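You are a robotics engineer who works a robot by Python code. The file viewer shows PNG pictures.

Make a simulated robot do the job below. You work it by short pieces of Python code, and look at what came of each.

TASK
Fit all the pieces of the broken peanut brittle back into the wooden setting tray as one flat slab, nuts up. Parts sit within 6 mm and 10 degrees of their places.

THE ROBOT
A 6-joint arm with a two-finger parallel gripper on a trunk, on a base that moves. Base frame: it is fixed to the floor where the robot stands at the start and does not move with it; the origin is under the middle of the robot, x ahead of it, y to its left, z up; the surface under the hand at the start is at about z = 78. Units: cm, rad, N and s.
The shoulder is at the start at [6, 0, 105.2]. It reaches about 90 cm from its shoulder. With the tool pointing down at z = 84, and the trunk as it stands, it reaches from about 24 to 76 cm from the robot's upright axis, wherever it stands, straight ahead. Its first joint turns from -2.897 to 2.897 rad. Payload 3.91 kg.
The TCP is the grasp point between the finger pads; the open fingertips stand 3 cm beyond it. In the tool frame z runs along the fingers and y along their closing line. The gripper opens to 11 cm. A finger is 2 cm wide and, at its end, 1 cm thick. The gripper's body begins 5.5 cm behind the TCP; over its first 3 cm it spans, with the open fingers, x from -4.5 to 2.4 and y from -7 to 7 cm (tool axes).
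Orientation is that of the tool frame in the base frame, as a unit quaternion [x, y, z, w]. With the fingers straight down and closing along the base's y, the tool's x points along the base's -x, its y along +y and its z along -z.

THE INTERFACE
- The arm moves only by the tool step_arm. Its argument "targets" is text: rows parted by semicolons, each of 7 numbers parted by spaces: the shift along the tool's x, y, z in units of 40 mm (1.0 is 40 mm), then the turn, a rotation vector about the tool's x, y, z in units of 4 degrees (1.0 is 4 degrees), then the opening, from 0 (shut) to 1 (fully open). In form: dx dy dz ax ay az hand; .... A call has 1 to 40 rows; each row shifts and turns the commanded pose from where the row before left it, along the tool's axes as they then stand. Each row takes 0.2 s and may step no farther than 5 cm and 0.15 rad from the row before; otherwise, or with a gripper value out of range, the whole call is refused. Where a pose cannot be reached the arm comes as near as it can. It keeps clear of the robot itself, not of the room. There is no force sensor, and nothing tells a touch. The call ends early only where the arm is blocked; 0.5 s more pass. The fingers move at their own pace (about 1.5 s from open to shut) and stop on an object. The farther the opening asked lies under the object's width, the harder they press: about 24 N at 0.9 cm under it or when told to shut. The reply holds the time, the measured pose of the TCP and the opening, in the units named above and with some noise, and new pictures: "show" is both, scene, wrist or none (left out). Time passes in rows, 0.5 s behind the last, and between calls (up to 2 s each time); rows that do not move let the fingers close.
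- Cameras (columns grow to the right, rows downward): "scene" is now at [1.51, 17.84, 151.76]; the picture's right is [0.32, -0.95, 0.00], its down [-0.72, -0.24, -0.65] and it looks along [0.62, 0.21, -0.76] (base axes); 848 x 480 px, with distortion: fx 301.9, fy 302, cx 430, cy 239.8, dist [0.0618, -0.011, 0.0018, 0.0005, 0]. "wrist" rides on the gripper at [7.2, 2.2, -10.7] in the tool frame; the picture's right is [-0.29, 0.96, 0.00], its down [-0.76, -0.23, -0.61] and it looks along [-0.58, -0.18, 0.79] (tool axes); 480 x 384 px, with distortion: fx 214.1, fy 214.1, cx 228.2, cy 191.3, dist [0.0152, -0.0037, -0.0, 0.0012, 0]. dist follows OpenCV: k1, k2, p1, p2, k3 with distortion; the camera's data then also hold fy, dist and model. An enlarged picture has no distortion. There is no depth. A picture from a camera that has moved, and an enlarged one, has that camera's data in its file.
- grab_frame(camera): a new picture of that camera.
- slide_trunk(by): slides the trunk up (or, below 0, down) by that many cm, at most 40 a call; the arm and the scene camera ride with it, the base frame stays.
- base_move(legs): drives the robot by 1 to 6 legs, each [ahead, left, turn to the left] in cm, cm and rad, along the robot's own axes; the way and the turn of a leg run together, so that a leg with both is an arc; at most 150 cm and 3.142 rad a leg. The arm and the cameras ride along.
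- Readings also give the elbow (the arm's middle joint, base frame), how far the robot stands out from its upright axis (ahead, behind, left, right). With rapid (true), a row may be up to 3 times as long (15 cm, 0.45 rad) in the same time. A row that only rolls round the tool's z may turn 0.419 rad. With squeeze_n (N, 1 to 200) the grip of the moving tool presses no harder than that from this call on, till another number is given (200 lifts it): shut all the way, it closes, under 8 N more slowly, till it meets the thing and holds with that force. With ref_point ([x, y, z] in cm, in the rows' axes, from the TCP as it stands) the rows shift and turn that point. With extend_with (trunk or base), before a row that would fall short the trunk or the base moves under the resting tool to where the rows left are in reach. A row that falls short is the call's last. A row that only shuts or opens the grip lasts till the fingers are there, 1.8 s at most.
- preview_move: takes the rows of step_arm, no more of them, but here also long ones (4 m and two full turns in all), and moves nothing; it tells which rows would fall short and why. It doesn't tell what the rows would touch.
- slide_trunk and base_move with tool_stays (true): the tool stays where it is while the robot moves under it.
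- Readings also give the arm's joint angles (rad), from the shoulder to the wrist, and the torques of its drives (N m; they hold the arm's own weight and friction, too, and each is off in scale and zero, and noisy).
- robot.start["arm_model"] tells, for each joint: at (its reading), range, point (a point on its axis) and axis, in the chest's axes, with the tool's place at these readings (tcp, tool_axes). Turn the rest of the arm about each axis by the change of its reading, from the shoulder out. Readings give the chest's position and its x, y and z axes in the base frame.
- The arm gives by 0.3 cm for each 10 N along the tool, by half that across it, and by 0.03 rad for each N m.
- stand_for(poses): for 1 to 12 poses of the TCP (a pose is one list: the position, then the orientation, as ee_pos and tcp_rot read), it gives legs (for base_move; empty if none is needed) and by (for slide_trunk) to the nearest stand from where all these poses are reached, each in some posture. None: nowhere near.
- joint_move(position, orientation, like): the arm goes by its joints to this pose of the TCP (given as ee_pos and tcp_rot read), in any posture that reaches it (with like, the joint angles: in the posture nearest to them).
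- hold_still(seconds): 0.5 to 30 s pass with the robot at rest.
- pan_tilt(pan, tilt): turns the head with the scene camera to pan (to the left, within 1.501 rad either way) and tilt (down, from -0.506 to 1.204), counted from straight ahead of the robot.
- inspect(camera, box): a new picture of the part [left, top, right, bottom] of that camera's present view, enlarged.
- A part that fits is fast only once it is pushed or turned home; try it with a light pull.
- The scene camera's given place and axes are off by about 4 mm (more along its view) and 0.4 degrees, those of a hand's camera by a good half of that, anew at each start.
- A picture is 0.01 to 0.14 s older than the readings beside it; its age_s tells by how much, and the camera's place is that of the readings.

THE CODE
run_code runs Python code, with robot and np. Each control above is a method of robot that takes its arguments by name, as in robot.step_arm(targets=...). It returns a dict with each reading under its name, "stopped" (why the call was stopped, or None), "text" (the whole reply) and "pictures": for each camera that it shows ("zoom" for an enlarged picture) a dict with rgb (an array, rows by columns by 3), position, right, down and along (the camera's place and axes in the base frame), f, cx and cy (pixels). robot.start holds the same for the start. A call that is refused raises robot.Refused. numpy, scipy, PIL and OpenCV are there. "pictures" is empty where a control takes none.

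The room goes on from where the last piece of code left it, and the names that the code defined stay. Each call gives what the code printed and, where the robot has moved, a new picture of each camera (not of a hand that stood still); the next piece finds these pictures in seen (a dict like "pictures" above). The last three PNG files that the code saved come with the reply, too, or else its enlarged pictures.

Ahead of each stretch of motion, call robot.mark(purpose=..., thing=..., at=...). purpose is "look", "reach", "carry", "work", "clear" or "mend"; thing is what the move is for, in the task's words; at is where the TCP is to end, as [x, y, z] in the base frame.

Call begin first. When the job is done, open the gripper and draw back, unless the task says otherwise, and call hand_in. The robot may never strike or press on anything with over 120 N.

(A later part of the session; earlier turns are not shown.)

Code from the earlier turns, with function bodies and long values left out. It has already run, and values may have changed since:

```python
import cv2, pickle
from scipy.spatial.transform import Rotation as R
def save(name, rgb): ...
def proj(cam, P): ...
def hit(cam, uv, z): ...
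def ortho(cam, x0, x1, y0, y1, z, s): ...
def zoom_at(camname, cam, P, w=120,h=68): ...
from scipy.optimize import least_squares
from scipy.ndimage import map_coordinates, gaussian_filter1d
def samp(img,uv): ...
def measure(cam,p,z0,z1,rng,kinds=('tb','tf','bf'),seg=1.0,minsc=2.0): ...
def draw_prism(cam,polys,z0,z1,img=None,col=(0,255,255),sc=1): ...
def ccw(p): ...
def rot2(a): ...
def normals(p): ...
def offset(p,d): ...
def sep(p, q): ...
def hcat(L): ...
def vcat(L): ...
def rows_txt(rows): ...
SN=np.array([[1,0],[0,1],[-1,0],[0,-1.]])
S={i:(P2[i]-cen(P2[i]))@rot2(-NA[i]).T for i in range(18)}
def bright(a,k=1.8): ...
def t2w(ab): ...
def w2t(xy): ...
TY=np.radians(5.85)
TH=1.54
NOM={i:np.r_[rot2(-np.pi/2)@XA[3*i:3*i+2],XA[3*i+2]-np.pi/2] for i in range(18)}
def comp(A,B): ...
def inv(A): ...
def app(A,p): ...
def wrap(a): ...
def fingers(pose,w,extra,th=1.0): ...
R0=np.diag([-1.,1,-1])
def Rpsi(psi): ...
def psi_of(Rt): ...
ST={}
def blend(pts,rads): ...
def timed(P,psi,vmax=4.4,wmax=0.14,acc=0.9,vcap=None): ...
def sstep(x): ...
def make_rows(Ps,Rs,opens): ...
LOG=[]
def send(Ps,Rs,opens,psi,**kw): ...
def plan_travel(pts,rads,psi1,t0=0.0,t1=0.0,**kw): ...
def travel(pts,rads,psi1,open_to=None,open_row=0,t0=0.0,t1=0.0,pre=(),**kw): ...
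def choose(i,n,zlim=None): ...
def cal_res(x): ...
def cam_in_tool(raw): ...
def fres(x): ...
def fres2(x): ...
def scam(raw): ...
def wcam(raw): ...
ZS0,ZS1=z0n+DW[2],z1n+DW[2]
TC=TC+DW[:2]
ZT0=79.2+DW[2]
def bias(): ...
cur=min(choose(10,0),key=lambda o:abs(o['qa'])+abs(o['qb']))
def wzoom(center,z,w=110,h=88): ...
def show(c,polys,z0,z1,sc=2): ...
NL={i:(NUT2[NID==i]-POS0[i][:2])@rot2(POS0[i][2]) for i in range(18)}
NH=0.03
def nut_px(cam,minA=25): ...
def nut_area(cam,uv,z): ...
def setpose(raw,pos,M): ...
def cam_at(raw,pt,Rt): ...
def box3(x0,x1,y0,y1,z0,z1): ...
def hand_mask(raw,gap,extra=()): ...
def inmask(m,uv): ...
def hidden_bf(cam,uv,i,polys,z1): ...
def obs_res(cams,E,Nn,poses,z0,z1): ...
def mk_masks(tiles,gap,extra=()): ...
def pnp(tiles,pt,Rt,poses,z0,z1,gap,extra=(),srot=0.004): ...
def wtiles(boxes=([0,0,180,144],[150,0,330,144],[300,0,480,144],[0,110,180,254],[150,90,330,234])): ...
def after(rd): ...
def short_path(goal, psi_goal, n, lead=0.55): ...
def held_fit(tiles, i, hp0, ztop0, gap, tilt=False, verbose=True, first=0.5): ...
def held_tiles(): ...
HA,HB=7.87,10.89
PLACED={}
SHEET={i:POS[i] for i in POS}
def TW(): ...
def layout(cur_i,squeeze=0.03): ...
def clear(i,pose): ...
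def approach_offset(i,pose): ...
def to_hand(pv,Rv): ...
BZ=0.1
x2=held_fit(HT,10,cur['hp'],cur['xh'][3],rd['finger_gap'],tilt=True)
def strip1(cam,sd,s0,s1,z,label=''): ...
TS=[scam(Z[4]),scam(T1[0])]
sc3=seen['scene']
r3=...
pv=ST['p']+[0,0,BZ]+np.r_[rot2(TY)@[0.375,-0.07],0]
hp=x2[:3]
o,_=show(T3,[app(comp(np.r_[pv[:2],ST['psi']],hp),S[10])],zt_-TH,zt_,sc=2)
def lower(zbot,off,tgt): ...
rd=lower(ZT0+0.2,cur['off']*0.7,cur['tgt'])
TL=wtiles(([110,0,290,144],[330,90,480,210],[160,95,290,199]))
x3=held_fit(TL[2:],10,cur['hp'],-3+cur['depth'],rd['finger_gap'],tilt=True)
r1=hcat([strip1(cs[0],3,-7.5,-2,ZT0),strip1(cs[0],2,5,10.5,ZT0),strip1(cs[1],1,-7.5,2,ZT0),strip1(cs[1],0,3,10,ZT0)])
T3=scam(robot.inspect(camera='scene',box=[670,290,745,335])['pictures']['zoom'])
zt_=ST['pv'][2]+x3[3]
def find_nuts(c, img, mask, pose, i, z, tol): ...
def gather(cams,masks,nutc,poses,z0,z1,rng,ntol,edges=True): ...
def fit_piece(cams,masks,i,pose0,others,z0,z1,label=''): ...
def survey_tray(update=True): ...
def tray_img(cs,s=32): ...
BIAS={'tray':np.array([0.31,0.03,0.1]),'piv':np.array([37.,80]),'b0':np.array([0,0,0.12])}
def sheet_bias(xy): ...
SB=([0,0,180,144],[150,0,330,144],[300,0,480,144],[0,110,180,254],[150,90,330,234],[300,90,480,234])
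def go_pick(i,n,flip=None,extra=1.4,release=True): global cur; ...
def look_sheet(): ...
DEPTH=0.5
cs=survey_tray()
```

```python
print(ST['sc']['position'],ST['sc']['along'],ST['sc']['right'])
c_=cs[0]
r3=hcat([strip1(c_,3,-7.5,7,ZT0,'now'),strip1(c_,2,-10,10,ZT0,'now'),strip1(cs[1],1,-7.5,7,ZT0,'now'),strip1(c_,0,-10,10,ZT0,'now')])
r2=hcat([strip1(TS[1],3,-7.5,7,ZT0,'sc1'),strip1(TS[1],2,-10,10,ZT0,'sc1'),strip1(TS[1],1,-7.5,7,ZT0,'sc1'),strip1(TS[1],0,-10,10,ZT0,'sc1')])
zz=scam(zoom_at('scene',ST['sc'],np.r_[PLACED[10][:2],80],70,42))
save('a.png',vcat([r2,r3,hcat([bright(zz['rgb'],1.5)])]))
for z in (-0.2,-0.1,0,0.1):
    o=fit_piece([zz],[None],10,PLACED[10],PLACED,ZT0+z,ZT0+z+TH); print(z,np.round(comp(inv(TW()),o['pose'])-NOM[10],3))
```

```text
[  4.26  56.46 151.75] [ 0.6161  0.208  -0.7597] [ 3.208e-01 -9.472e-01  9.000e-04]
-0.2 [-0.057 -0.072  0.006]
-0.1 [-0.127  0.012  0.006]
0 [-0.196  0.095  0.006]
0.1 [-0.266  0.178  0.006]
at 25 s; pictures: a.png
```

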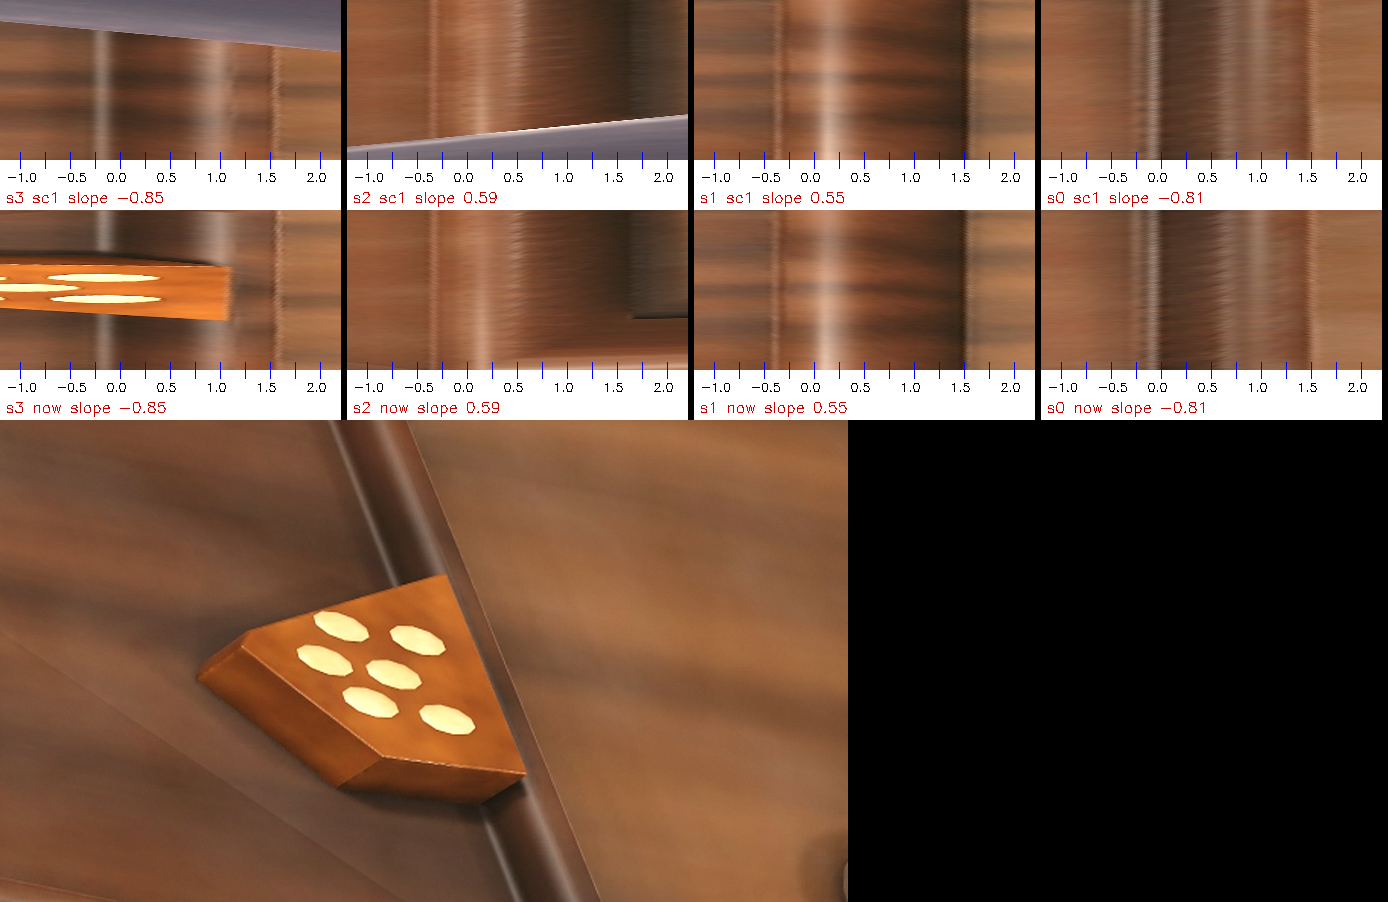

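```python
look_sheet()
def grab(depth=DEPTH,sink=0.1,sq=12):
    i=cur['i']; o=cur['seen']; assert o['ok']; SHEET[i]=o['pose']; A=comp(o['pose'],cur['gp'])
    Ps,ps,b=short_path(np.r_[A[:2],ZS1+3-depth+sink],A[2],4)
    rd=send(Ps+[Ps[-1]]*2,[Rpsi(a) for a in ps+[ps[-1]]*2],[ST['open']]*(len(Ps)+1)+[0.],ps[-1],squeeze_n=sq)
    gap=rd['finger_gap']; HT=held_tiles(); TL=wtiles(SB); others={j:p for j,p in SHEET.items() if j!=i}
    hp0=inv(cur['gp']); d0=depth
    xf=held_fit(HT,i,hp0,-3+d0,gap,tilt=True); cur['hp'],cur['depth']=xf[:3],xf[3]+3
    if others:
        q=app(hp0,S[i]); ex=np.concatenate([np.c_[-q[:,0],q[:,1],np.full(len(q),z)] for z in (3-d0,3-d0+TH)])
        ST['pv'],ST['Rv']=pnp(TL,ST['p']+b,ST['R'],others,ZS0,ZS1,gap,extra=[ex]); cur['depth_pnp']=ZS1-(ST['pv'][2]-3); print(' depth by pnp',round(cur['depth_pnp'],3))
    print(' width',round(cur['w'],2),'gap',gap)
    ST['dbg']=show(cam_at(HT[0],np.zeros(3),R0),[app(xf[:3],S[i])],xf[3]-TH,xf[3],sc=1)[0]
grab(0.5,0.15); save('a.png',ST['dbg'])
```

```text
pnp d [0.104 0.087 0.257] [-0.0043  0.0002  0.0016] nuts 30 n 181 inl 177 med 0.0039 sd [0.008 0.009 0.005] [0.0014 0.0011 0.0004]
 piece 13 [ 0.01   0.004 -0.002] 6 37 37 True
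 finger room (np.float64(1.63), 16)
t 27.3 stopped None ee [48.6, 67.2, 82.66] ee-cmd [-0.04  0.03 -0.08] gap 4.31 q [-0.62, 0.932, 0.0, 1.433, 0.002, 0.778, 2.489]
 held d [-0.155 -0.009 -0.003  0.178 -0.009 -0.001] depth 0.678 nuts 5 n 26 inl 26 med 0.0033 sd [0.024 0.01  0.004 0.045 0.012 0.009]
 pnp d [-0.086 -0.125 -0.312] [-0.0012  0.004  -0.0007] nuts 16 n 118 inl 117 med 0.0052 sd [0.008 0.01  0.009] [0.0019 0.0012 0.0007]
 depth by pnp 0.662
 width 4.38 gap 4.31
at 27 s; pictures: scene, wrist, a.png
```

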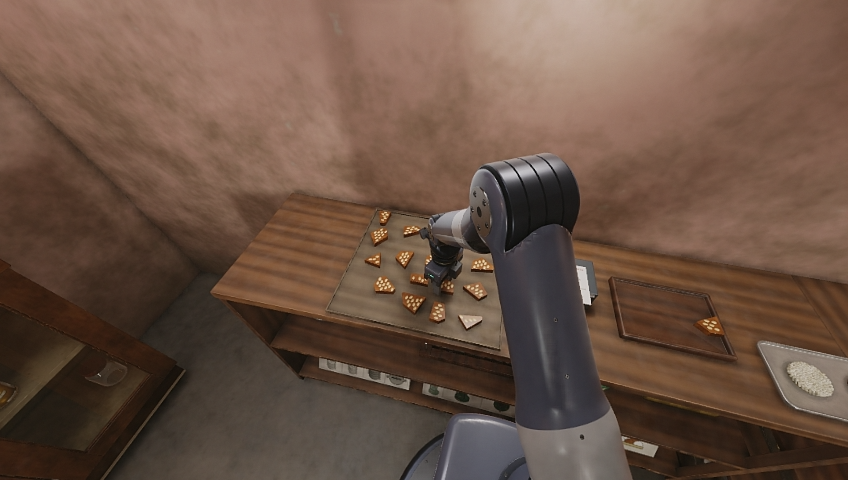

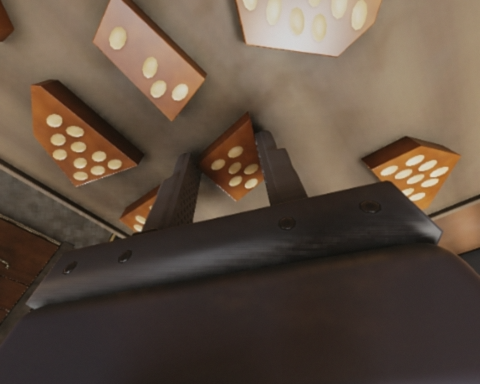

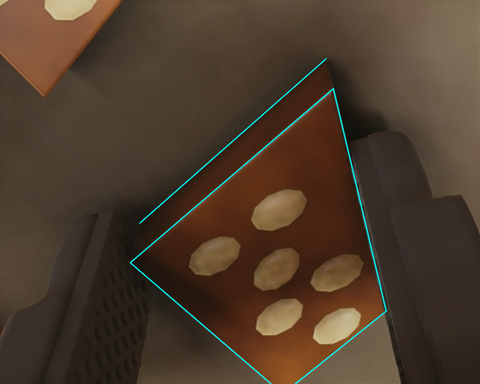

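```python
AM=robot.start['arm_model']
def fk(q):
    p=np.array(AM['tcp'],float); Rm=np.array(AM['tool_axes'],float).T
    for j in range(6,-1,-1):
        ax=np.array(AM['axis'][j],float)
        if not ax.any(): continue
        Rj=R.from_rotvec(ax/np.linalg.norm(ax)*(q[j]-AM['at'][j])).as_matrix(); o=np.array(AM['point'][j]); p=o+Rj@(p-o); Rm=Rj@Rm
    return p,Rm
CH=np.array([2.78,38.58,105.17]); CR=R.from_rotvec([0,0,-0.0028]).as_matrix()
def ik(p,Rt,q0):
    idx=[0,1,3,4,5,6]
    def f(x):
        q=np.zeros(7); q[idx]=x; a,b=fk(q); return np.r_[CH+CR@a-p,20*R.from_matrix(CR@b@Rt.T).as_rotvec()]
    q=np.zeros(7); q[idx]=least_squares(f,np.array(q0)[idx]).x; return q
for p,Rt,cp,cR,ee,qt,q in LOG:
    qi=ik(p,Rt,q); print(np.round(p,2),np.round((np.array(q)-qi)*1000,1)[[0,1,3,4,5,6]],np.round(qi,3)[[0,1,3,5,6]])
```

```text
[36.55 88.68 85.89] [  9.1 -15.2  21.9  -0.2  -9.   -5.1] [-1.067  1.045  1.06   1.037 -0.709]
[37.52 80.21 84.5 ] [ 4.  -9.6 14.1  2.9 -8.8 -0.7] [-0.969  0.93   1.361  0.852 -0.783]
[37.54 80.11 82.76] [  4.8  -7.4  14.9   2.9 -10.8   1.1] [-0.968  0.963  1.362  0.817 -0.786]
[37.54 80.11 82.76] [ 4.8 -8.4 16.9  1.9 -8.8  1.1] [-0.968  0.963  1.362  0.817 -0.786]
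[59.55  2.42 85.34] [ 6.4 -3.9  3.  -1.2 -1.  -1.4] [ 0.615  1.184  0.788  1.17  -0.716]
[59.11  2.28 83.29] [ 6.4 -5.2  8.7 -1.2 -6.4 -6.1] [ 0.621  1.209  0.804  1.128 -0.718]
[48.73 67.26 84.54] [  5.6 -10.6  10.4  -4.8  -2.1   0.2] [-0.626  0.903  1.418  0.822  2.489]
[48.64 67.17 82.74] [ 5.3 -5.8 12.   2.2 -5.5 -2.9] [-0.625  0.938  1.421  0.784  2.492]
at 27 s; pictures: none, as the robot has not moved
```

```python
def plan_travel(pts,rads,psi1,t0=0.0,t1=0.0,tail=True,**kw):
    P=blend([ST['p']]+list(pts),rads); s=np.r_[0,np.cumsum(np.linalg.norm(np.diff(P,axis=0),axis=1))]
    x=np.clip((s-t0)/(s[-1]-t0-t1),0,1); x=0.7*x+0.3*sstep(x)
    psi=ST['psi']+(psi1-ST['psi'])*x
    Ps,ps=timed(P,psi,vcap=(0.18+0.55*(s[-1]-s)) if tail else None,**kw)
    az=np.arctan2(Ps[:,1]-ST['sh'][1],Ps[:,0]-ST['sh'][0]); assert abs(az-ps).max()<2.95,abs(az-ps).max()
    return Ps,ps
def held_hull():
    q=app(cur['hp'],S[cur['i']]+0); q=offset(ccw(q),0.08); d=cur['depth']
    return np.concatenate([np.c_[-q[:,0],q[:,1],np.full(len(q),z)] for z in (3-d-0.05,3-d+TH+0.05)])
def carry(hover=0.6,useoff=True):
    i=cur['i']; LAY=layout(i); tgt=LAY[i]; off=approach_offset(i,tgt) if useoff else np.zeros(2)
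    print('target',np.round(comp(inv(TW()),tgt)-NOM[i],3),clear(i,tgt),'off',np.round(off,2),clear(i,tgt+np.r_[off,0]))
    B=comp(tgt,inv(cur['hp'])); B[2]=cur['B'][2]+wrap(B[2]-cur['B'][2]); cur['tgt'],cur['off']=tgt,off
    goal=np.r_[B[:2]+off,ZT0+TH+hover+TH-cur['depth']+3]-BIAS['tray']
    assert np.linalg.norm(goal[:2]-ST['sh'])<69.3
    robot.mark(purpose='carry',thing='peanut brittle piece',at=[float(v) for v in np.r_[B[:2],ZT0+TH-cur['depth']+3.3]])
    rd=travel([np.r_[ST['p'][:2],92.5],np.r_[goal[:2],92.5],goal],[(7.5,16),(13,5)],B[2],t0=3,t1=2.5)
    SHEET.pop(i,None); ST['pv'],ST['Rv']=ST['p']+BIAS['tray'],ST['R']
    look_tray()
def look_tray():
    i=cur['i']; gap=ST['rd']['finger_gap']; TL=wtiles(SB); HT=held_tiles(); ST['TL']=TL; ST['HT']=HT
    xf=held_fit(HT+[TL[4]],i,cur['hp'],-3+cur['depth'],gap,tilt=True); cur['xf']=xf
    cur['hp'],cur['depth']=xf[:3],xf[3]+3
    ST['pv'],ST['Rv']=pnp(TL,ST['pv'],ST['Rv'],PLACED,ZT0,ZT0+TH,gap,extra=[held_hull()])
    report()
def now_pose():
    # pose of the held piece's top face and bottom face in the world
    xf=cur['xf']; Mh=ST['Rv']@R0; Rx=R.from_rotvec([xf[4],xf[5],0]).as_matrix(); piv=np.array([0,0,xf[3]])
    out=[]
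    for z in (xf[3],xf[3]-TH):
        P=ST['pv']+Mh@(piv+Rx@(np.r_[xf[:2],z]-piv)); out.append((np.r_[P[:2],psi_of(ST['Rv'])+xf[2]],P[2]))
    return out
def report():
    (top,zt_),(bot,zb_)=now_pose(); d=top-cur['tgt']; d[2]=wrap(d[2]); cur['now']=top; cur['zb']=zb_
    print(' now-target',np.round(d,3),'bottom over floor',round(zb_-ZT0,2),'tips over tops',round(ST['pv'][2]-3-ZT0-TH,2),'gaps',clear(cur['i'],bot),'bias',np.round(ST['pv']-ST['p'],3))
    w=cam_at(ST['cam'],ST['pv'],ST['Rv']); o,c2=show(w,[app(p,S[j]) for j,p in PLACED.items()],ZT0+TH-0.001,ZT0+TH)
    ST['dbg']=o[:540,60:860]
def rim_strips(L):
    cs=[cam_at(t,ST['pv'],ST['Rv']) for t in ST['TL']]; out=[]
    for sd,s0,s1 in L:
        n=SN[sd]; t=np.array([-n[1],n[0]]); P=np.r_[t2w(n*((HA,HB)[sd%2]+0.5)+t*(s0+s1)/2),ZT0]
        k=np.argmin([np.linalg.norm(proj(c,P)-[240,192]) for c in cs]); out.append(strip1(cs[k],sd,s0,s1,ZT0))
    return hcat(out)
cur['depth']=0.67
carry(0.6)
save('a.png',vcat([rim_strips([(3,-7.8,-3),(3,-3,5),(2,4,10.8),(2,-4,4)]),hcat([ST['dbg'],ST['HT'][0]['rgb']])]))
```

```text
target [-0.079  0.001 -0.008] {10: 0.039, 'rim2': 0.045, 'rim3': 0.138} off [0. 0.] {10: 0.039, 'rim2': 0.045, 'rim3': 0.138}
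rows 25
t 32.8 stopped None ee [53.72, 0.87, 85.14] ee-cmd [-0.16 -0.19 -0.05] gap 4.3 q [0.7, 1.087, 0.0, 0.995, 0.0, 1.061, -0.347]
 held d [-0.07   0.011  0.002  0.096  0.001  0.007] depth 0.766 nuts 10 n 42 inl 42 med 0.0036 sd [0.026 0.009 0.003 0.045 0.012 0.007]
 pnp d [0. 0. 0.] [0. 0. 0.] nuts 0 n 0 inl 0 med None sd [0.4 0.4 0.4] [0.004 0.004 0.01 ]
 now-target [-0.062  0.035  0.002] bottom over floor 2.23 tips over tops 1.47 gaps {10: 0.102, 'rim2': -0.018, 'rim3': 0.19} bias [0.31 0.03 0.1 ]
at 33 s; pictures: scene, wrist, a.png
```

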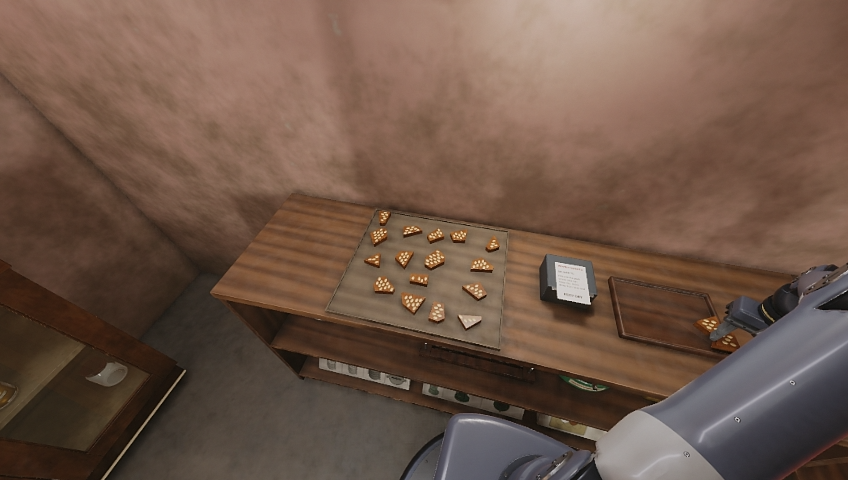

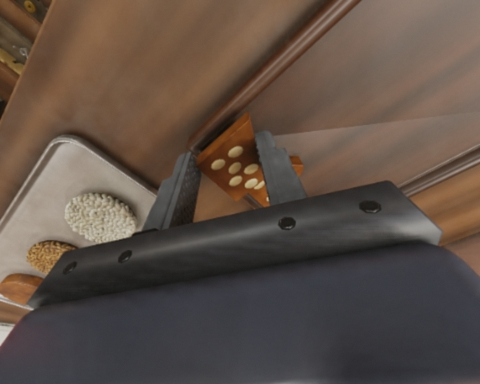

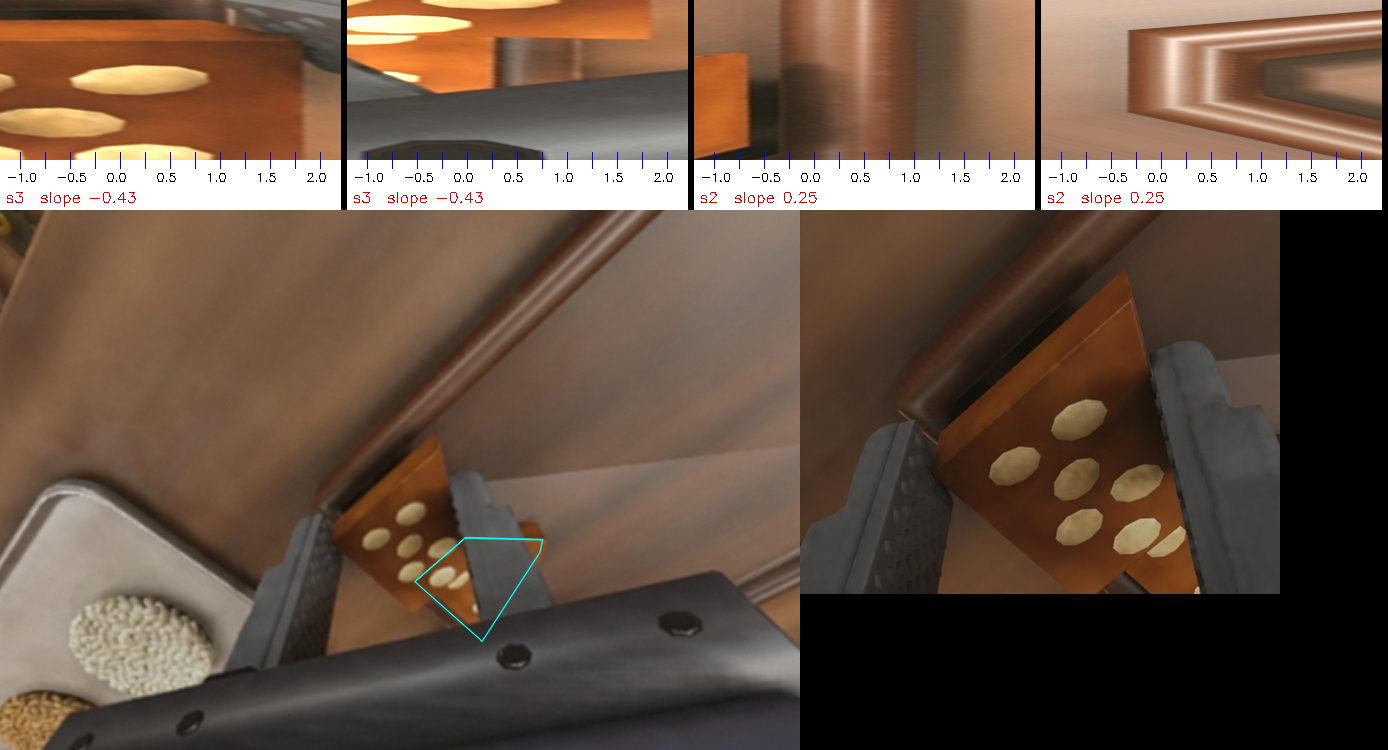

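```python
sc=seen['scene']; zz=scam(zoom_at('scene',sc,np.r_[t2w([-4,-9]),81],80,48))
pv=ST['p']+BIAS['tray']+np.r_[rot2(TY)@[-0.2,-0.11],0]; ST['pv']=pv
(top,zt_),(bot,zb_)=now_pose()
w1=robot.inspect(camera='wrist',box=[225,140,315,212])['pictures']['zoom']; c1=cam_at(w1,pv,ST['Rv'])
o1,_=show(c1,[app(PLACED[10],S[10])],ZT0,ZT0+TH,sc=2)
o2=draw_prism(zz,[app(top,S[13])],zb_,zt_,img=bright(zz['rgb'],1.4)); o2=draw_prism(zz,[app(PLACED[10],S[10])],ZT0,ZT0+TH,img=o2)
save('a.png',bright(o1,1.3)); save('b.png',cv2.resize(o2,None,fx=1.5,fy=1.5))
for z in (-0.2,0,0.2):
    o=fit_piece([zz],[None],13,top,{},zb_+z,zt_+z); print(z,np.round(o['pose']-top,3),o['nuts'],o['n'],o['inl'])
```

```text
-0.2 [ 0.119 -0.196 -0.005] 4 21 21
0 [-0.025 -0.036 -0.003] 4 21 21
0.2 [-0.172  0.123 -0.001] 4 21 21
at 33 s; pictures: a.png, b.png
```

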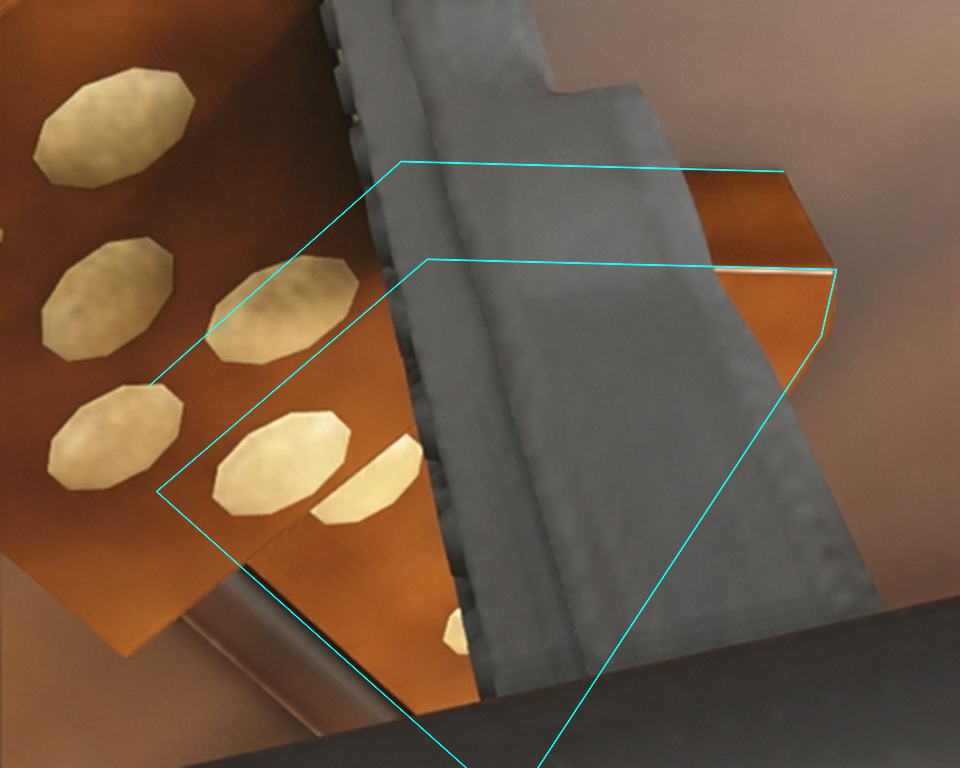

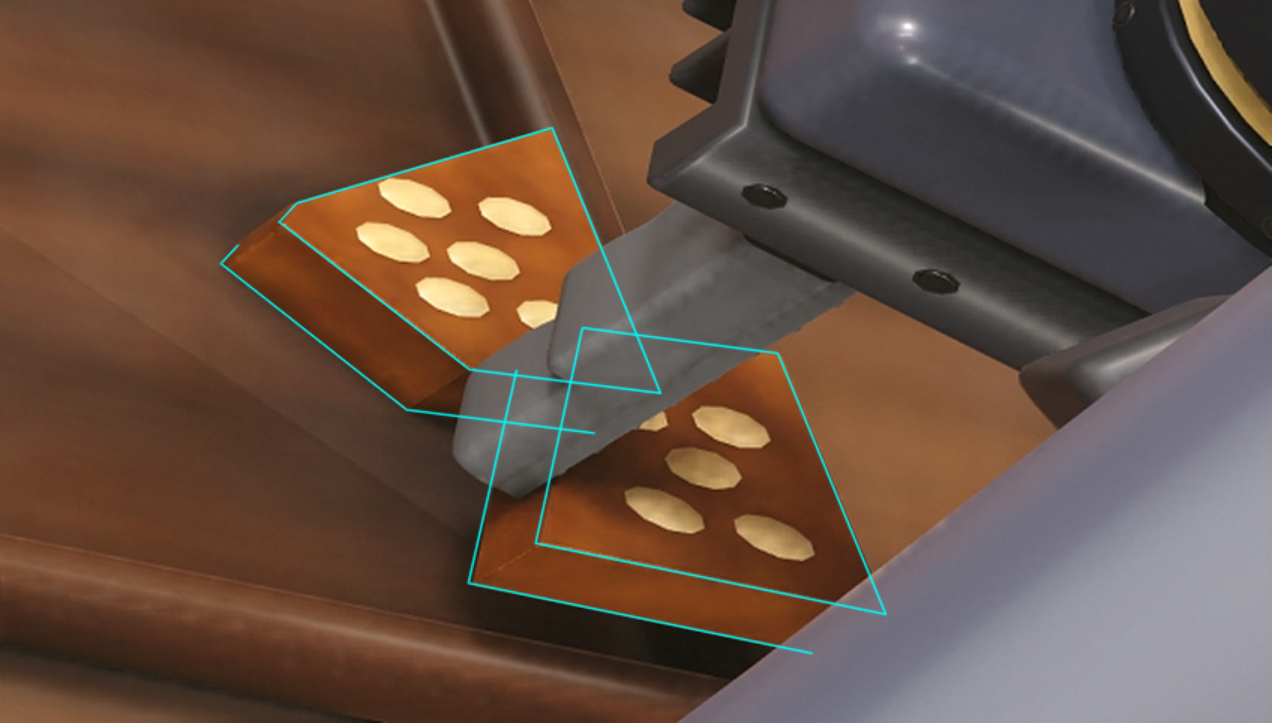

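```python
def held_fit(tiles,i,hp0,ztop0,gap,tilt=False,verbose=True,first=0.5,sz=0.01):
    masks=mk_masks(tiles,gap); x=np.r_[hp0,ztop0,0,0]; x0=x.copy()
    def cams(x):
        Rx=R.from_rotvec([-x[4],-x[5],0]).as_matrix(); piv=np.array([0,0,ztop0])
        return [cam_at(t,piv-Rx@piv,Rx@R0) for t in tiles]
    for rng,ntol,ed in ((0,first,False),(0,0.2,False),(4,0.1,True),(2.5,0.08,True)):
        E,Nn=gather(cams(x),masks,None,{i:x[:3]},x[3]-TH,x[3],rng,ntol,ed)
        f=lambda x: np.r_[obs_res(cams(x),E,Nn,{i:x[:3]},x[3]-TH,x[3])/(0.015 if ed else 0.04),(x-x0)/[.4,.4,.15,sz if ed else .01,*([0.03 if tilt and ed else 1e-4]*2)]]
        s_=least_squares(f,x,loss='cauchy' if ed else 'soft_l1',x_scale=[.1,.1,.02,.1,.01,.01]); x=s_.x
    rr=s_.fun[:-6]*0.015; sd=np.sqrt(np.diag(np.linalg.inv(s_.jac.T@s_.jac)))
    if verbose: print(' held d',np.round(x-x0,3),'depth',round(x[3]+3,3),'nuts',len(Nn),'n',len(rr),'inl',int((abs(rr)<0.03).sum()),'med',round(float(np.median(abs(rr))),4) if len(rr) else None)
    return x
cur['depth']=0.67
xf=held_fit(ST['HT'],13,cur['hp'],-3+0.67,4.3,tilt=True); cur['xf']=xf; cur['hp']=xf[:3]
cur['tgt']=comp(TW(),NOM[13]); report()
def via(way,tgt=None):
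    # way: list of (da, db, height of the piece's bottom over the floor), offsets from the target in tray axes; one row each
    tgt=cur['tgt'] if tgt is None else tgt
    (top,zt_),(bot,zb_)=now_pose(); now=(top+bot)/2
    dpsi=wrap(tgt[2]-now[2]); arm=ST['pv'][:2]-now[:2]; p0=ST['p'].copy(); Ps=[];ps=[]
    for k,(da,db,h) in enumerate(way):
        f=min(1,(k+1)/2); d=tgt[:2]+rot2(TY)@[da,db]+rot2(dpsi*f)@arm-ST['pv'][:2]
        Ps.append(p0+np.r_[d,ZT0+h-zb_]); ps.append(ST['psi']+dpsi*f)
    print(' shift',np.round(Ps[-1]-p0,3),round(dpsi,4))
    rd=send(Ps,[Rpsi(a) for a in ps],[0.]*len(Ps),ps[-1]); ST['pv']=ST['pv']+Ps[-1]-p0; ST['Rv']=R.from_rotvec([0,0,dpsi]).as_matrix()@ST['Rv']; return rd
robot.mark(purpose='work',thing='peanut brittle piece',at=[float(v) for v in ST['p']+[0.4,0.1,-0.9]])
via([(-0.33,0.0,2.0),(-0.33,0.05,1.7),(-0.33,0.05,1.4),(-0.3,0.05,1.27),(-0.15,0.05,1.25),(0.02,0.05,1.25),(0.12,0.05,1.25)])
def scene_check():
    sc=robot.grab_frame(camera='scene')['pictures']['scene']; zz=scam(zoom_at('scene',sc,np.r_[cur['tgt'][:2],ZT0+1.5],90,54))
    (top,zt_),(bot,zb_)=now_pose(); i=cur['i']
    o=fit_piece([zz],[None],i,top,{},zb_,zt_); print(' scene: held',np.round(o['pose']-top,3),o['nuts'],o['n'],o['inl'],o['ok'])
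    for j in PLACED:
        if sep(app(top,S[i]),app(PLACED[j],S[j]))<0.6:
            o=fit_piece([zz],[None],j,PLACED[j],PLACED,ZT0,ZT0+TH); print(' scene:',j,np.round(o['pose']-PLACED[j],3),o['nuts'],o['n'],o['inl'],o['ok'])
            if o['ok'] and o['nuts']>=2: PLACED[j]=o['pose']
    o2=draw_prism(zz,[app(top,S[i])],zb_,zt_,img=bright(zz['rgb'],1.4),col=(255,255,0)); return draw_prism(zz,[app(p,S[j]) for j,p in PLACED.items()],ZT0+TH-.001,ZT0+TH,img=o2)
o2=scene_check(); print(comp(inv(TW()),PLACED[10])-NOM[10]); ST['TL']=wtiles(SB); report()
save('a.png',vcat([rim_strips([(3,-7.8,-3),(3,-3,5),(2,4,10.8)]),o2]))
```

```text
held d [ 0.053 -0.013 -0.004  0.002 -0.016 -0.   ] depth 0.672 nuts 5 n 20 inl 20 med 0.0044
 now-target [-0.283 -0.133 -0.01 ] bottom over floor 2.14 tips over tops 1.47 gaps {10: 0.274, 'rim2': -0.186, 'rim3': 0.005} bias [ 0.122 -0.1    0.1  ]
 shift [ 0.402  0.199 -0.886] 0.0103
t 35.0 stopped None ee [54.26, 1.17, 84.29] ee-cmd [-0.03 -0.09 -0.01] gap 4.3 q [0.689, 1.107, 0.0, 0.988, -0.002, 1.049, -0.347]
 scene: held [-0.004 -0.006 -0.002] 4 23 22 True
 scene: 10 [ 0.179  0.021 -0.001] 4 24 24 True
[-0.01015205  0.09317203  0.00502599]
 now-target [0.118 0.074 0.   ] bottom over floor 1.25 tips over tops 0.58 gaps {10: 0.028, 'rim2': 0.254, 'rim3': 0.193} bias [ 0.122 -0.1    0.1  ]
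at 35 s; pictures: scene, wrist, a.png
```

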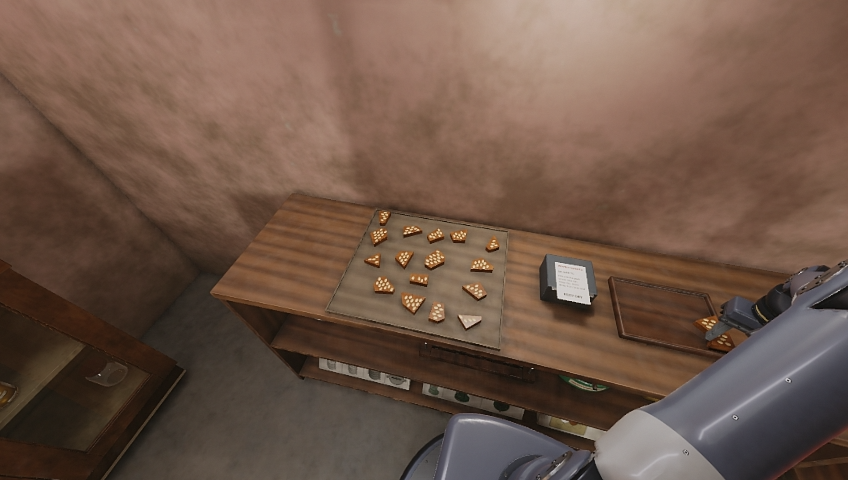

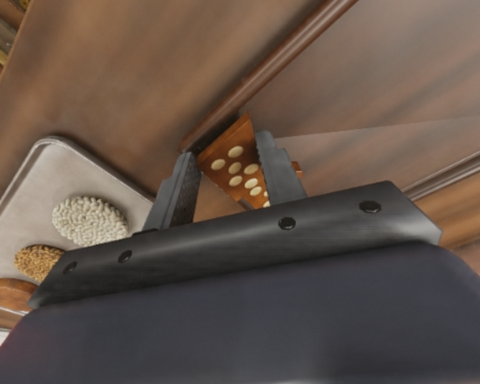

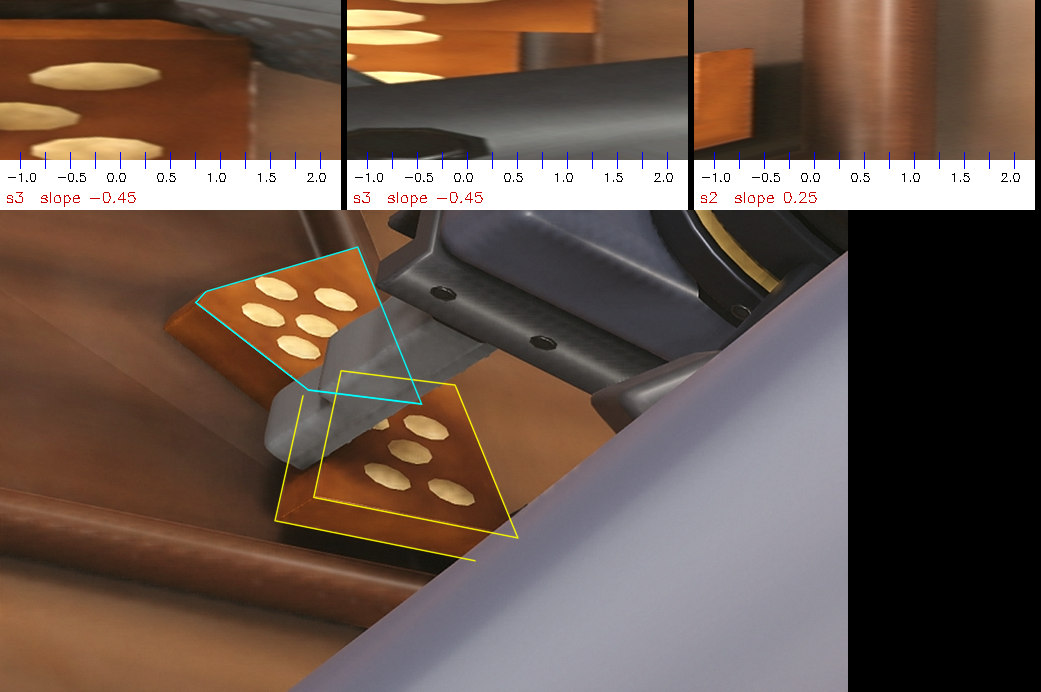

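```python
robot.mark(purpose='carry',thing='peanut brittle piece',at=[float(v) for v in ST['p']+[-0.1,-0.05,-1.1]])
via([(0.07,0.05,1.1),(0.04,0.04,0.75),(0.02,0.02,0.35),(0.0,0.0,0.16),(0.0,0.0,0.14)])
o2=scene_check(); ST['TL']=wtiles(SB); r1=rim_strips([(3,-7.8,-3),(3,-3,5),(2,4,10.8)])
xa=held_fit(held_tiles(),13,cur['hp'],-3+cur['depth'],4.3,tilt=True)
save('a.png',vcat([r1,o2]))
```

```text
shift [-0.114 -0.062 -1.11 ] 0.0
t 36.2 stopped None ee [54.07, 1.09, 83.21] ee-cmd [-0.1  -0.11  0.02] gap 4.3 q [0.693, 1.122, 0.0, 0.991, -0.002, 1.03, -0.349]
 scene: held [ 0.086 -0.036 -0.004] 4 21 20 True
 scene: 10 [ 0.026  0.006 -0.001] 4 22 22 True
 held d [ 0.003  0.002  0.002  0.001 -0.011 -0.004] depth 0.671 nuts 5 n 25 inl 25 med 0.003
at 36 s; pictures: scene, wrist, a.png
```

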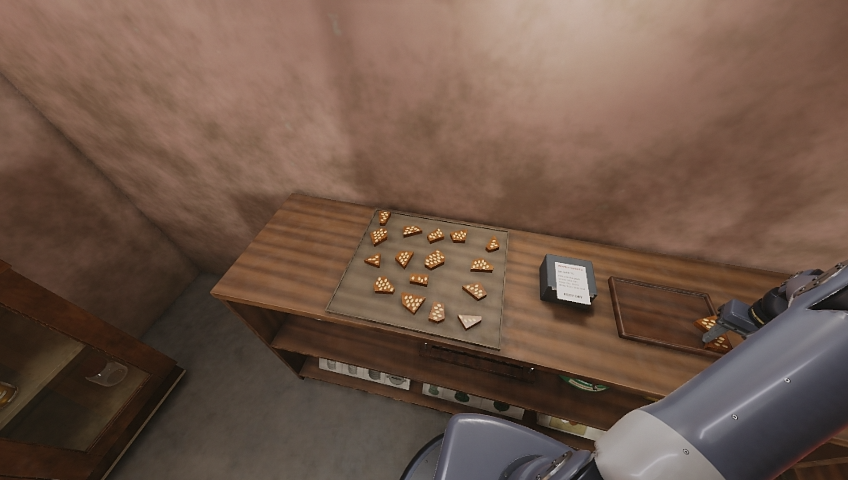

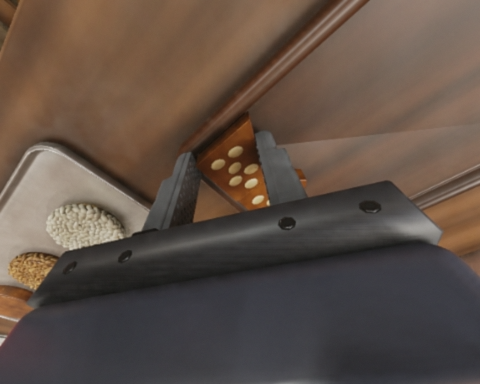

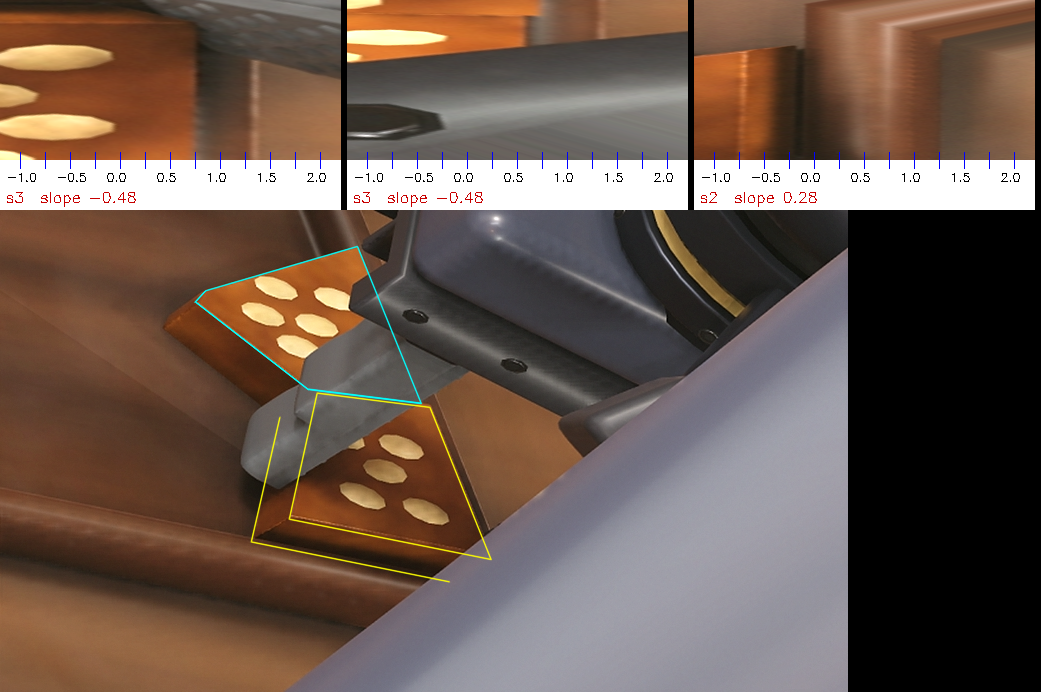

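```python
def release(extra=0.9):
    robot.mark(purpose='clear',thing='peanut brittle piece',at=[float(v) for v in ST['p']+[0,0,3]])
    i=cur['i']; rd=send([ST['p']],[ST['R']],[(cur['w']+extra)/11],ST['psi'])
    (top,zt_),_=now_pose(); TL=wtiles(SB)+held_tiles(); cams=[cam_at(t,ST['pv'],ST['Rv']) for t in TL]
    o=fit_piece(cams,mk_masks(TL,rd['finger_gap']),i,top,PLACED,ZT0,ZT0+TH); print(' after release',np.round(o['pose']-top,3),o['nuts'],o['n'],o['inl'],o['ok'])
    PLACED[i]=o['pose'] if o['ok'] else top
    ST['dbg']=TL[-1]['rgb']; return o
o=release()
assert o['ok']
go_pick(4,0,extra=1.1,release=False)
cs=survey_tray(); print({j:np.round(comp(inv(TW()),PLACED[j])-NOM[j],3) for j in PLACED}); save('a.png',hcat([ST['dbg'][:,100:800],tray_img(cs,26)]))
```

```text
t 36.7 stopped None ee [54.11, 1.14, 83.22] ee-cmd [-0.06 -0.06  0.03] gap 5.32 q [0.691, 1.121, 0.0, 0.991, -0.002, 1.031, -0.347]
 after release [ 0.035  0.038 -0.01 ] 12 74 70 True
 option [68.49 67.92  0.11] [66.38  1.66 -1.96] 0.35 1.39
 option [68.49 67.92  3.25] [66.38  1.66  1.18] -2.79 -1.75
rows 25
t 42.6 stopped None ee [68.16, 67.68, 84.66] ee-cmd [-0.28 -0.17  0.12] gap 6.23 q [-0.454, 1.325, 0.0, 0.51, -0.002, 1.311, 0.351]
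 pnp d [-0.059  0.092  0.079] [-0.0069  0.0031 -0.0038] nuts 37 n 217 inl 217 med 0.0037 sd [0.007 0.006 0.006] [0.0007 0.0013 0.0003]
 piece 4 [ 0.006 -0.002 -0.002] 11 66 66 True
 finger room (np.float64(0.51), 3)
 tray 13 moved [ 0.05   0.107 -0.004] 11 60 58 True
 gaps 13 {10: 0.043, 'rim2': 0.217, 'rim3': 0.27}
{10: array([0.013, 0.088, 0.003]), 13: array([ 0.105,  0.147, -0.014])}
at 43 s; pictures: scene, wrist, a.png
```

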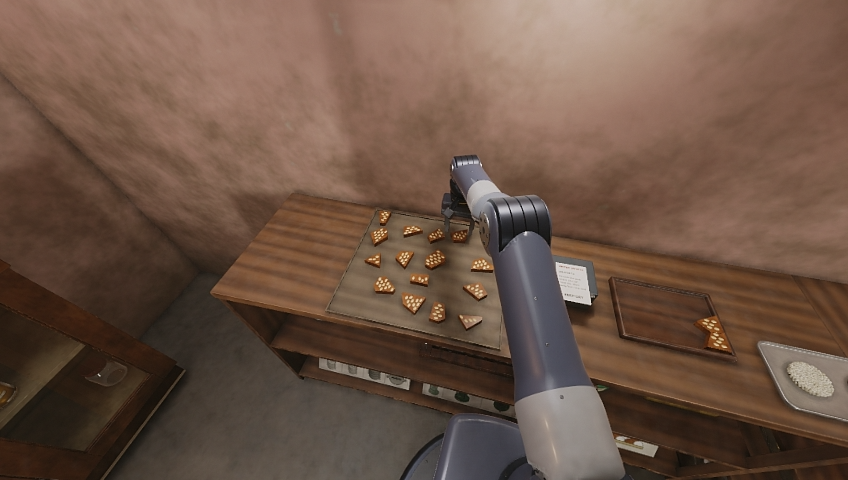

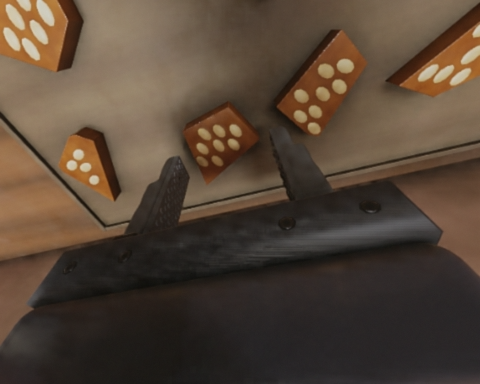

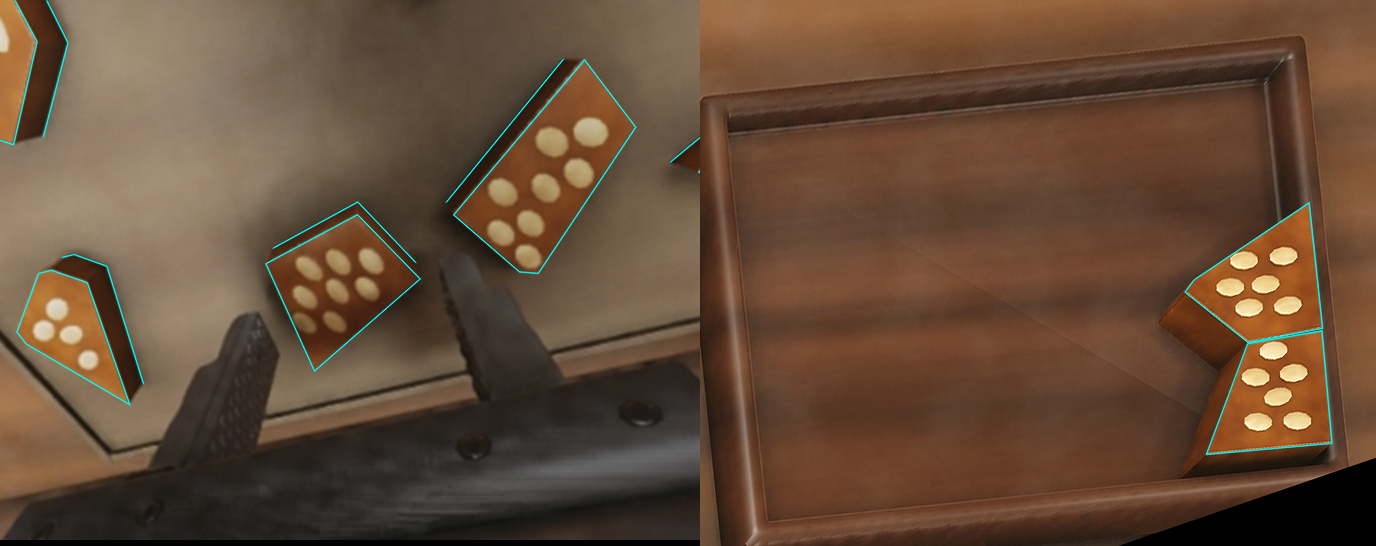

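```python
def grab(depth=0.55,sink=0.08,sq=12):
    i=cur['i']; o=cur['seen']; assert o['ok']; SHEET[i]=o['pose']; A=comp(o['pose'],cur['gp'])
    Ps,ps,b=short_path(np.r_[A[:2],ZS1+3-depth+sink],A[2],4)
    rd=send(Ps+[Ps[-1]]*2,[Rpsi(a) for a in ps+[ps[-1]]*2],[ST['open']]*(len(Ps)+1)+[0.],ps[-1],squeeze_n=sq)
    gap=rd['finger_gap']; HT=held_tiles(); TL=wtiles(SB); others={j:p for j,p in SHEET.items() if j!=i}
    cur['hp'],cur['depth']=inv(cur['gp']),depth; sz=0.1
    if others:
        ST['pv'],ST['Rv']=pnp(TL,ST['p']+b,ST['R'],others,ZS0,ZS1,gap,extra=[held_hull()])
        if ST['pnp_n']>40: cur['depth']=ZS1-(ST['pv'][2]-3); sz=0.01
    xf=held_fit(HT,i,cur['hp'],-3+cur['depth'],gap,tilt=True,sz=sz); cur['hp'],cur['depth'],cur['xf']=xf[:3],xf[3]+3,xf; cur['xg']=xf.copy()
    print(' width',round(cur['w'],2),'gap',gap); cur['gap']=gap
    ST['dbg']=show(cam_at(HT[0],np.zeros(3),R0),[app(xf[:3],S[i])],xf[3]-TH,xf[3],sc=1)[0]; cur['HT0']=HT
    return abs(gap-cur['w'])<0.25 and cur['depth']>0.35 and abs(xf[4:]).max()<0.04
def rim_pred(cam,sd):
    h=(HA,HB)[sd%2]; m=(w2t(cam['position'][:2])@SN[sd]-h)/(cam['position'][2]-ZT0)
    if m>0.12: return h-(m*0.46+0.45*(np.hypot(1,m)-1)),m
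    m2=(w2t(cam['position'][:2])@SN[sd]-h-1)/(cam['position'][2]-ZT0)
    if m2<-0.08: return h+0.57+abs(m2)*0.46+0.45*np.hypot(1,m2),m
    return None,m
def rim_obs(cams,masks,rng):
    out=[]; polys=[app(p,S[j]) for j,p in PLACED.items()]
    for t,(c,mk) in enumerate(zip(cams,masks)):
        img=c['rgb'].astype(np.float32); H,W=img.shape[:2]
        for sd in range(4):
            d0,m=rim_pred(c,sd)
            if d0 is None or abs(m)>1.3: continue
            n=SN[sd]; tt=np.array([-n[1],n[0]]); L=(HB,HA)[sd%2]-0.3; e=np.linspace(-L,L,int(2*L/1.3)+1); dd=np.arange(-rng-0.06,rng+0.061,0.01)+d0
            for s0,s1 in zip(e[:-1],e[1:]):
                ab=np.linspace(s0,s1,24)[:,None,None]*tt+dd[None,:,None]*n; P=np.concatenate([t2w(ab),np.full(ab.shape[:2]+(1,),ZT0)],-1)
                if ((P-c['position'])@c['along']).min()<3: continue
                uv=proj(c,P)
                if uv.min()<2 or uv[...,0].max()>W-3 or uv[...,1].max()>H-3: continue
                if mk is not None and samp(mk[0],uv).max()>0: continue
                um=uv[12,len(dd)//2]
                if any(cv2.pointPolygonTest(p.astype(np.float32),tuple(float(v) for v in hit(c,um,z)[:2]),True)>-0.3 for p in polys for z in (ZT0+0.3,ZT0+1,ZT0+TH)): continue
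                pr=np.log(samp(img,uv).mean(0)+15); g=np.linalg.norm(gaussian_filter1d(pr,2,axis=0,order=1,mode='nearest'),axis=1)[6:-6]; k=g.argmax()
                if 0<k<len(g)-1 and g[k]>0.012: out.append((t,sd,uv[12,k+6],s0))
    return out
def rim_res(cams,RO): return np.array([w2t(hit(cams[t],uv,ZT0)[:2])@SN[sd]-(rim_pred(cams[t],sd)[0] or 0) for t,sd,uv,s0 in RO])
def pnp(tiles,pt,Rt,poses,z0,z1,gap,extra=(),srot=0.004,rim=False,spos=0.4):
    masks=mk_masks(tiles,gap,extra); x=np.zeros(6); RO=[]
    def cams(x): 
        Rx=R.from_rotvec(x[3:]).as_matrix()@Rt; return [cam_at(t,pt+x[:3],Rx) for t in tiles]
    for rng,ntol,ed,rr_ in ((0,0.5,False,0.3),(0,0.2,False,0.2),(4,0.1,True,0.12),(2.5,0.08,True,0.1)):
        E,Nn=gather(cams(x),masks,None,poses,z0,z1,rng,ntol,ed)
        if rim: RO=rim_obs(cams(x),masks,rr_)
        def f(x):
            cs=cams(x); return np.r_[obs_res(cs,E,Nn,poses,z0,z1)/(0.015 if ed else 0.04),np.clip(rim_res(cs,RO),-1,1)/0.06,x[:3]/spos,x[3:5]/srot*(1 if ed else 3),x[5]/0.01]
        s_=least_squares(f,x,loss='cauchy' if ed else 'soft_l1',x_scale=[.1]*3+[.003]*3); x=s_.x
    rr=obs_res(cams(x),E,Nn,poses,z0,z1); sd=np.sqrt(np.diag(np.linalg.inv(s_.jac.T@s_.jac))); ST['pnp_n']=int((abs(rr)<0.03).sum()); ST['pnp_sd']=sd
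    print(' pnp d',np.round(x[:3],3),np.round(x[3:],4),'nuts',len(Nn),'n',len(rr),'inl',ST['pnp_n'],'med',round(float(np.median(abs(rr))),4) if len(rr) else None,'sd',np.round(sd[:3],3),'ids',sorted({n[1] for n in Nn}|{e[1] for e in E}))
    if RO:
        r_=rim_res(cams(x),RO); sds=np.array([o[1] for o in RO]); print('  rims',{int(s):(int((sds==s).sum()),round(float(np.median(r_[sds==s])),3),round(float(np.std(r_[sds==s])),3),round(float(rim_pred(cams(x)[0],s)[1]),2)) for s in set(sds)})
    return pt+x[:3],R.from_rotvec(x[3:]).as_matrix()@Rt
def look_tray():
    i=cur['i']; gap=ST['rd']['finger_gap']; TL=wtiles(SB); HT=held_tiles(); ST['TL']=TL; ST['HT']=HT
    xf=held_fit(HT+[TL[4]],i,cur['hp'],-3+cur['depth'],gap,tilt=True); cur['xf']=xf; cur['hp']=xf[:3]
    ST['pv'],ST['Rv']=pnp(TL,ST['pv'],ST['R'],PLACED,ZT0,ZT0+TH,gap,extra=[held_hull()],rim=True,spos=0.2)
    report()
def layout(cur_i,squeeze=0.03,fixed_nom=True):
    # nominal slab, drawn a little toward the right rim
    out={}
    for i in range(18):
        p=NOM[i].copy(); p[1]+=-0.04-0.011*(p[1]+8.5) if p[1]<7.5 else 0; out[i]=comp(TW(),p)
    return out
BIAS['tray']=np.array([0.2,-0.03,0.1])
assert grab(0.55)
carry(0.6)
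save('a.png',vcat([hcat([ST['dbg'],ST['HT'][0]['rgb']]),scene_check()]))
```

```text
t 44.6 stopped None ee [68.19, 67.68, 82.78] ee-cmd [-0.31 -0.08 -0.02] gap 5.13 q [-0.452, 1.351, 0.0, 0.513, 0.0, 1.278, 0.34]
 pnp d [ 0.031 -0.061  0.032] [-0.0005 -0.      0.0026] nuts 23 n 132 inl 132 med 0.003 sd [0.006 0.007 0.007] ids [2, 3, 5, 9]
 held d [-0.045  0.001 -0.008 -0.    -0.002  0.011] depth 0.438 nuts 7 n 39 inl 38 med 0.0032
 width 5.15 gap 5.13
target [-0.    -0.035  0.   ] {10: 0.267, 'rim0': 0.138, 'rim3': 0.12} off [-0.05  0.09] {10: 0.188, 'rim0': 0.177, 'rim3': 0.212}
rows 25
t 50.5 stopped None ee [66.07, 1.52, 85.35] ee-cmd [-0.05 -0.18 -0.07] gap 5.13 q [0.574, 1.398, 0.0, 0.337, 0.0, 1.405, 1.379]
 held d [-0.005 -0.004  0.002  0.011  0.004  0.01 ] depth 0.449 nuts 14 n 78 inl 78 med 0.0023
 pnp d [-0.036  0.013  0.392] [-0.0024 -0.0144  0.0007] nuts 0 n 21 inl 21 med 0.0047 sd [0.034 0.045 0.113] ids [10, 13]
  rims {0: (9, -0.04, 0.057, 0.15), 2: (6, 0.007, 0.028, -1.06)}
 now-target [-0.051  0.1    0.003] bottom over floor 2.54 tips over tops 2.09 gaps {10: 0.218, 'rim0': 0.142, 'rim3': 0.221} bias [ 0.164 -0.017  0.492]
 scene: held [ 0.     0.111 -0.01 ] 0 4 4 False
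 scene: 10 [-0.021  0.033 -0.002] 0 2 2 False
at 51 s; pictures: scene, wrist, a.png
```

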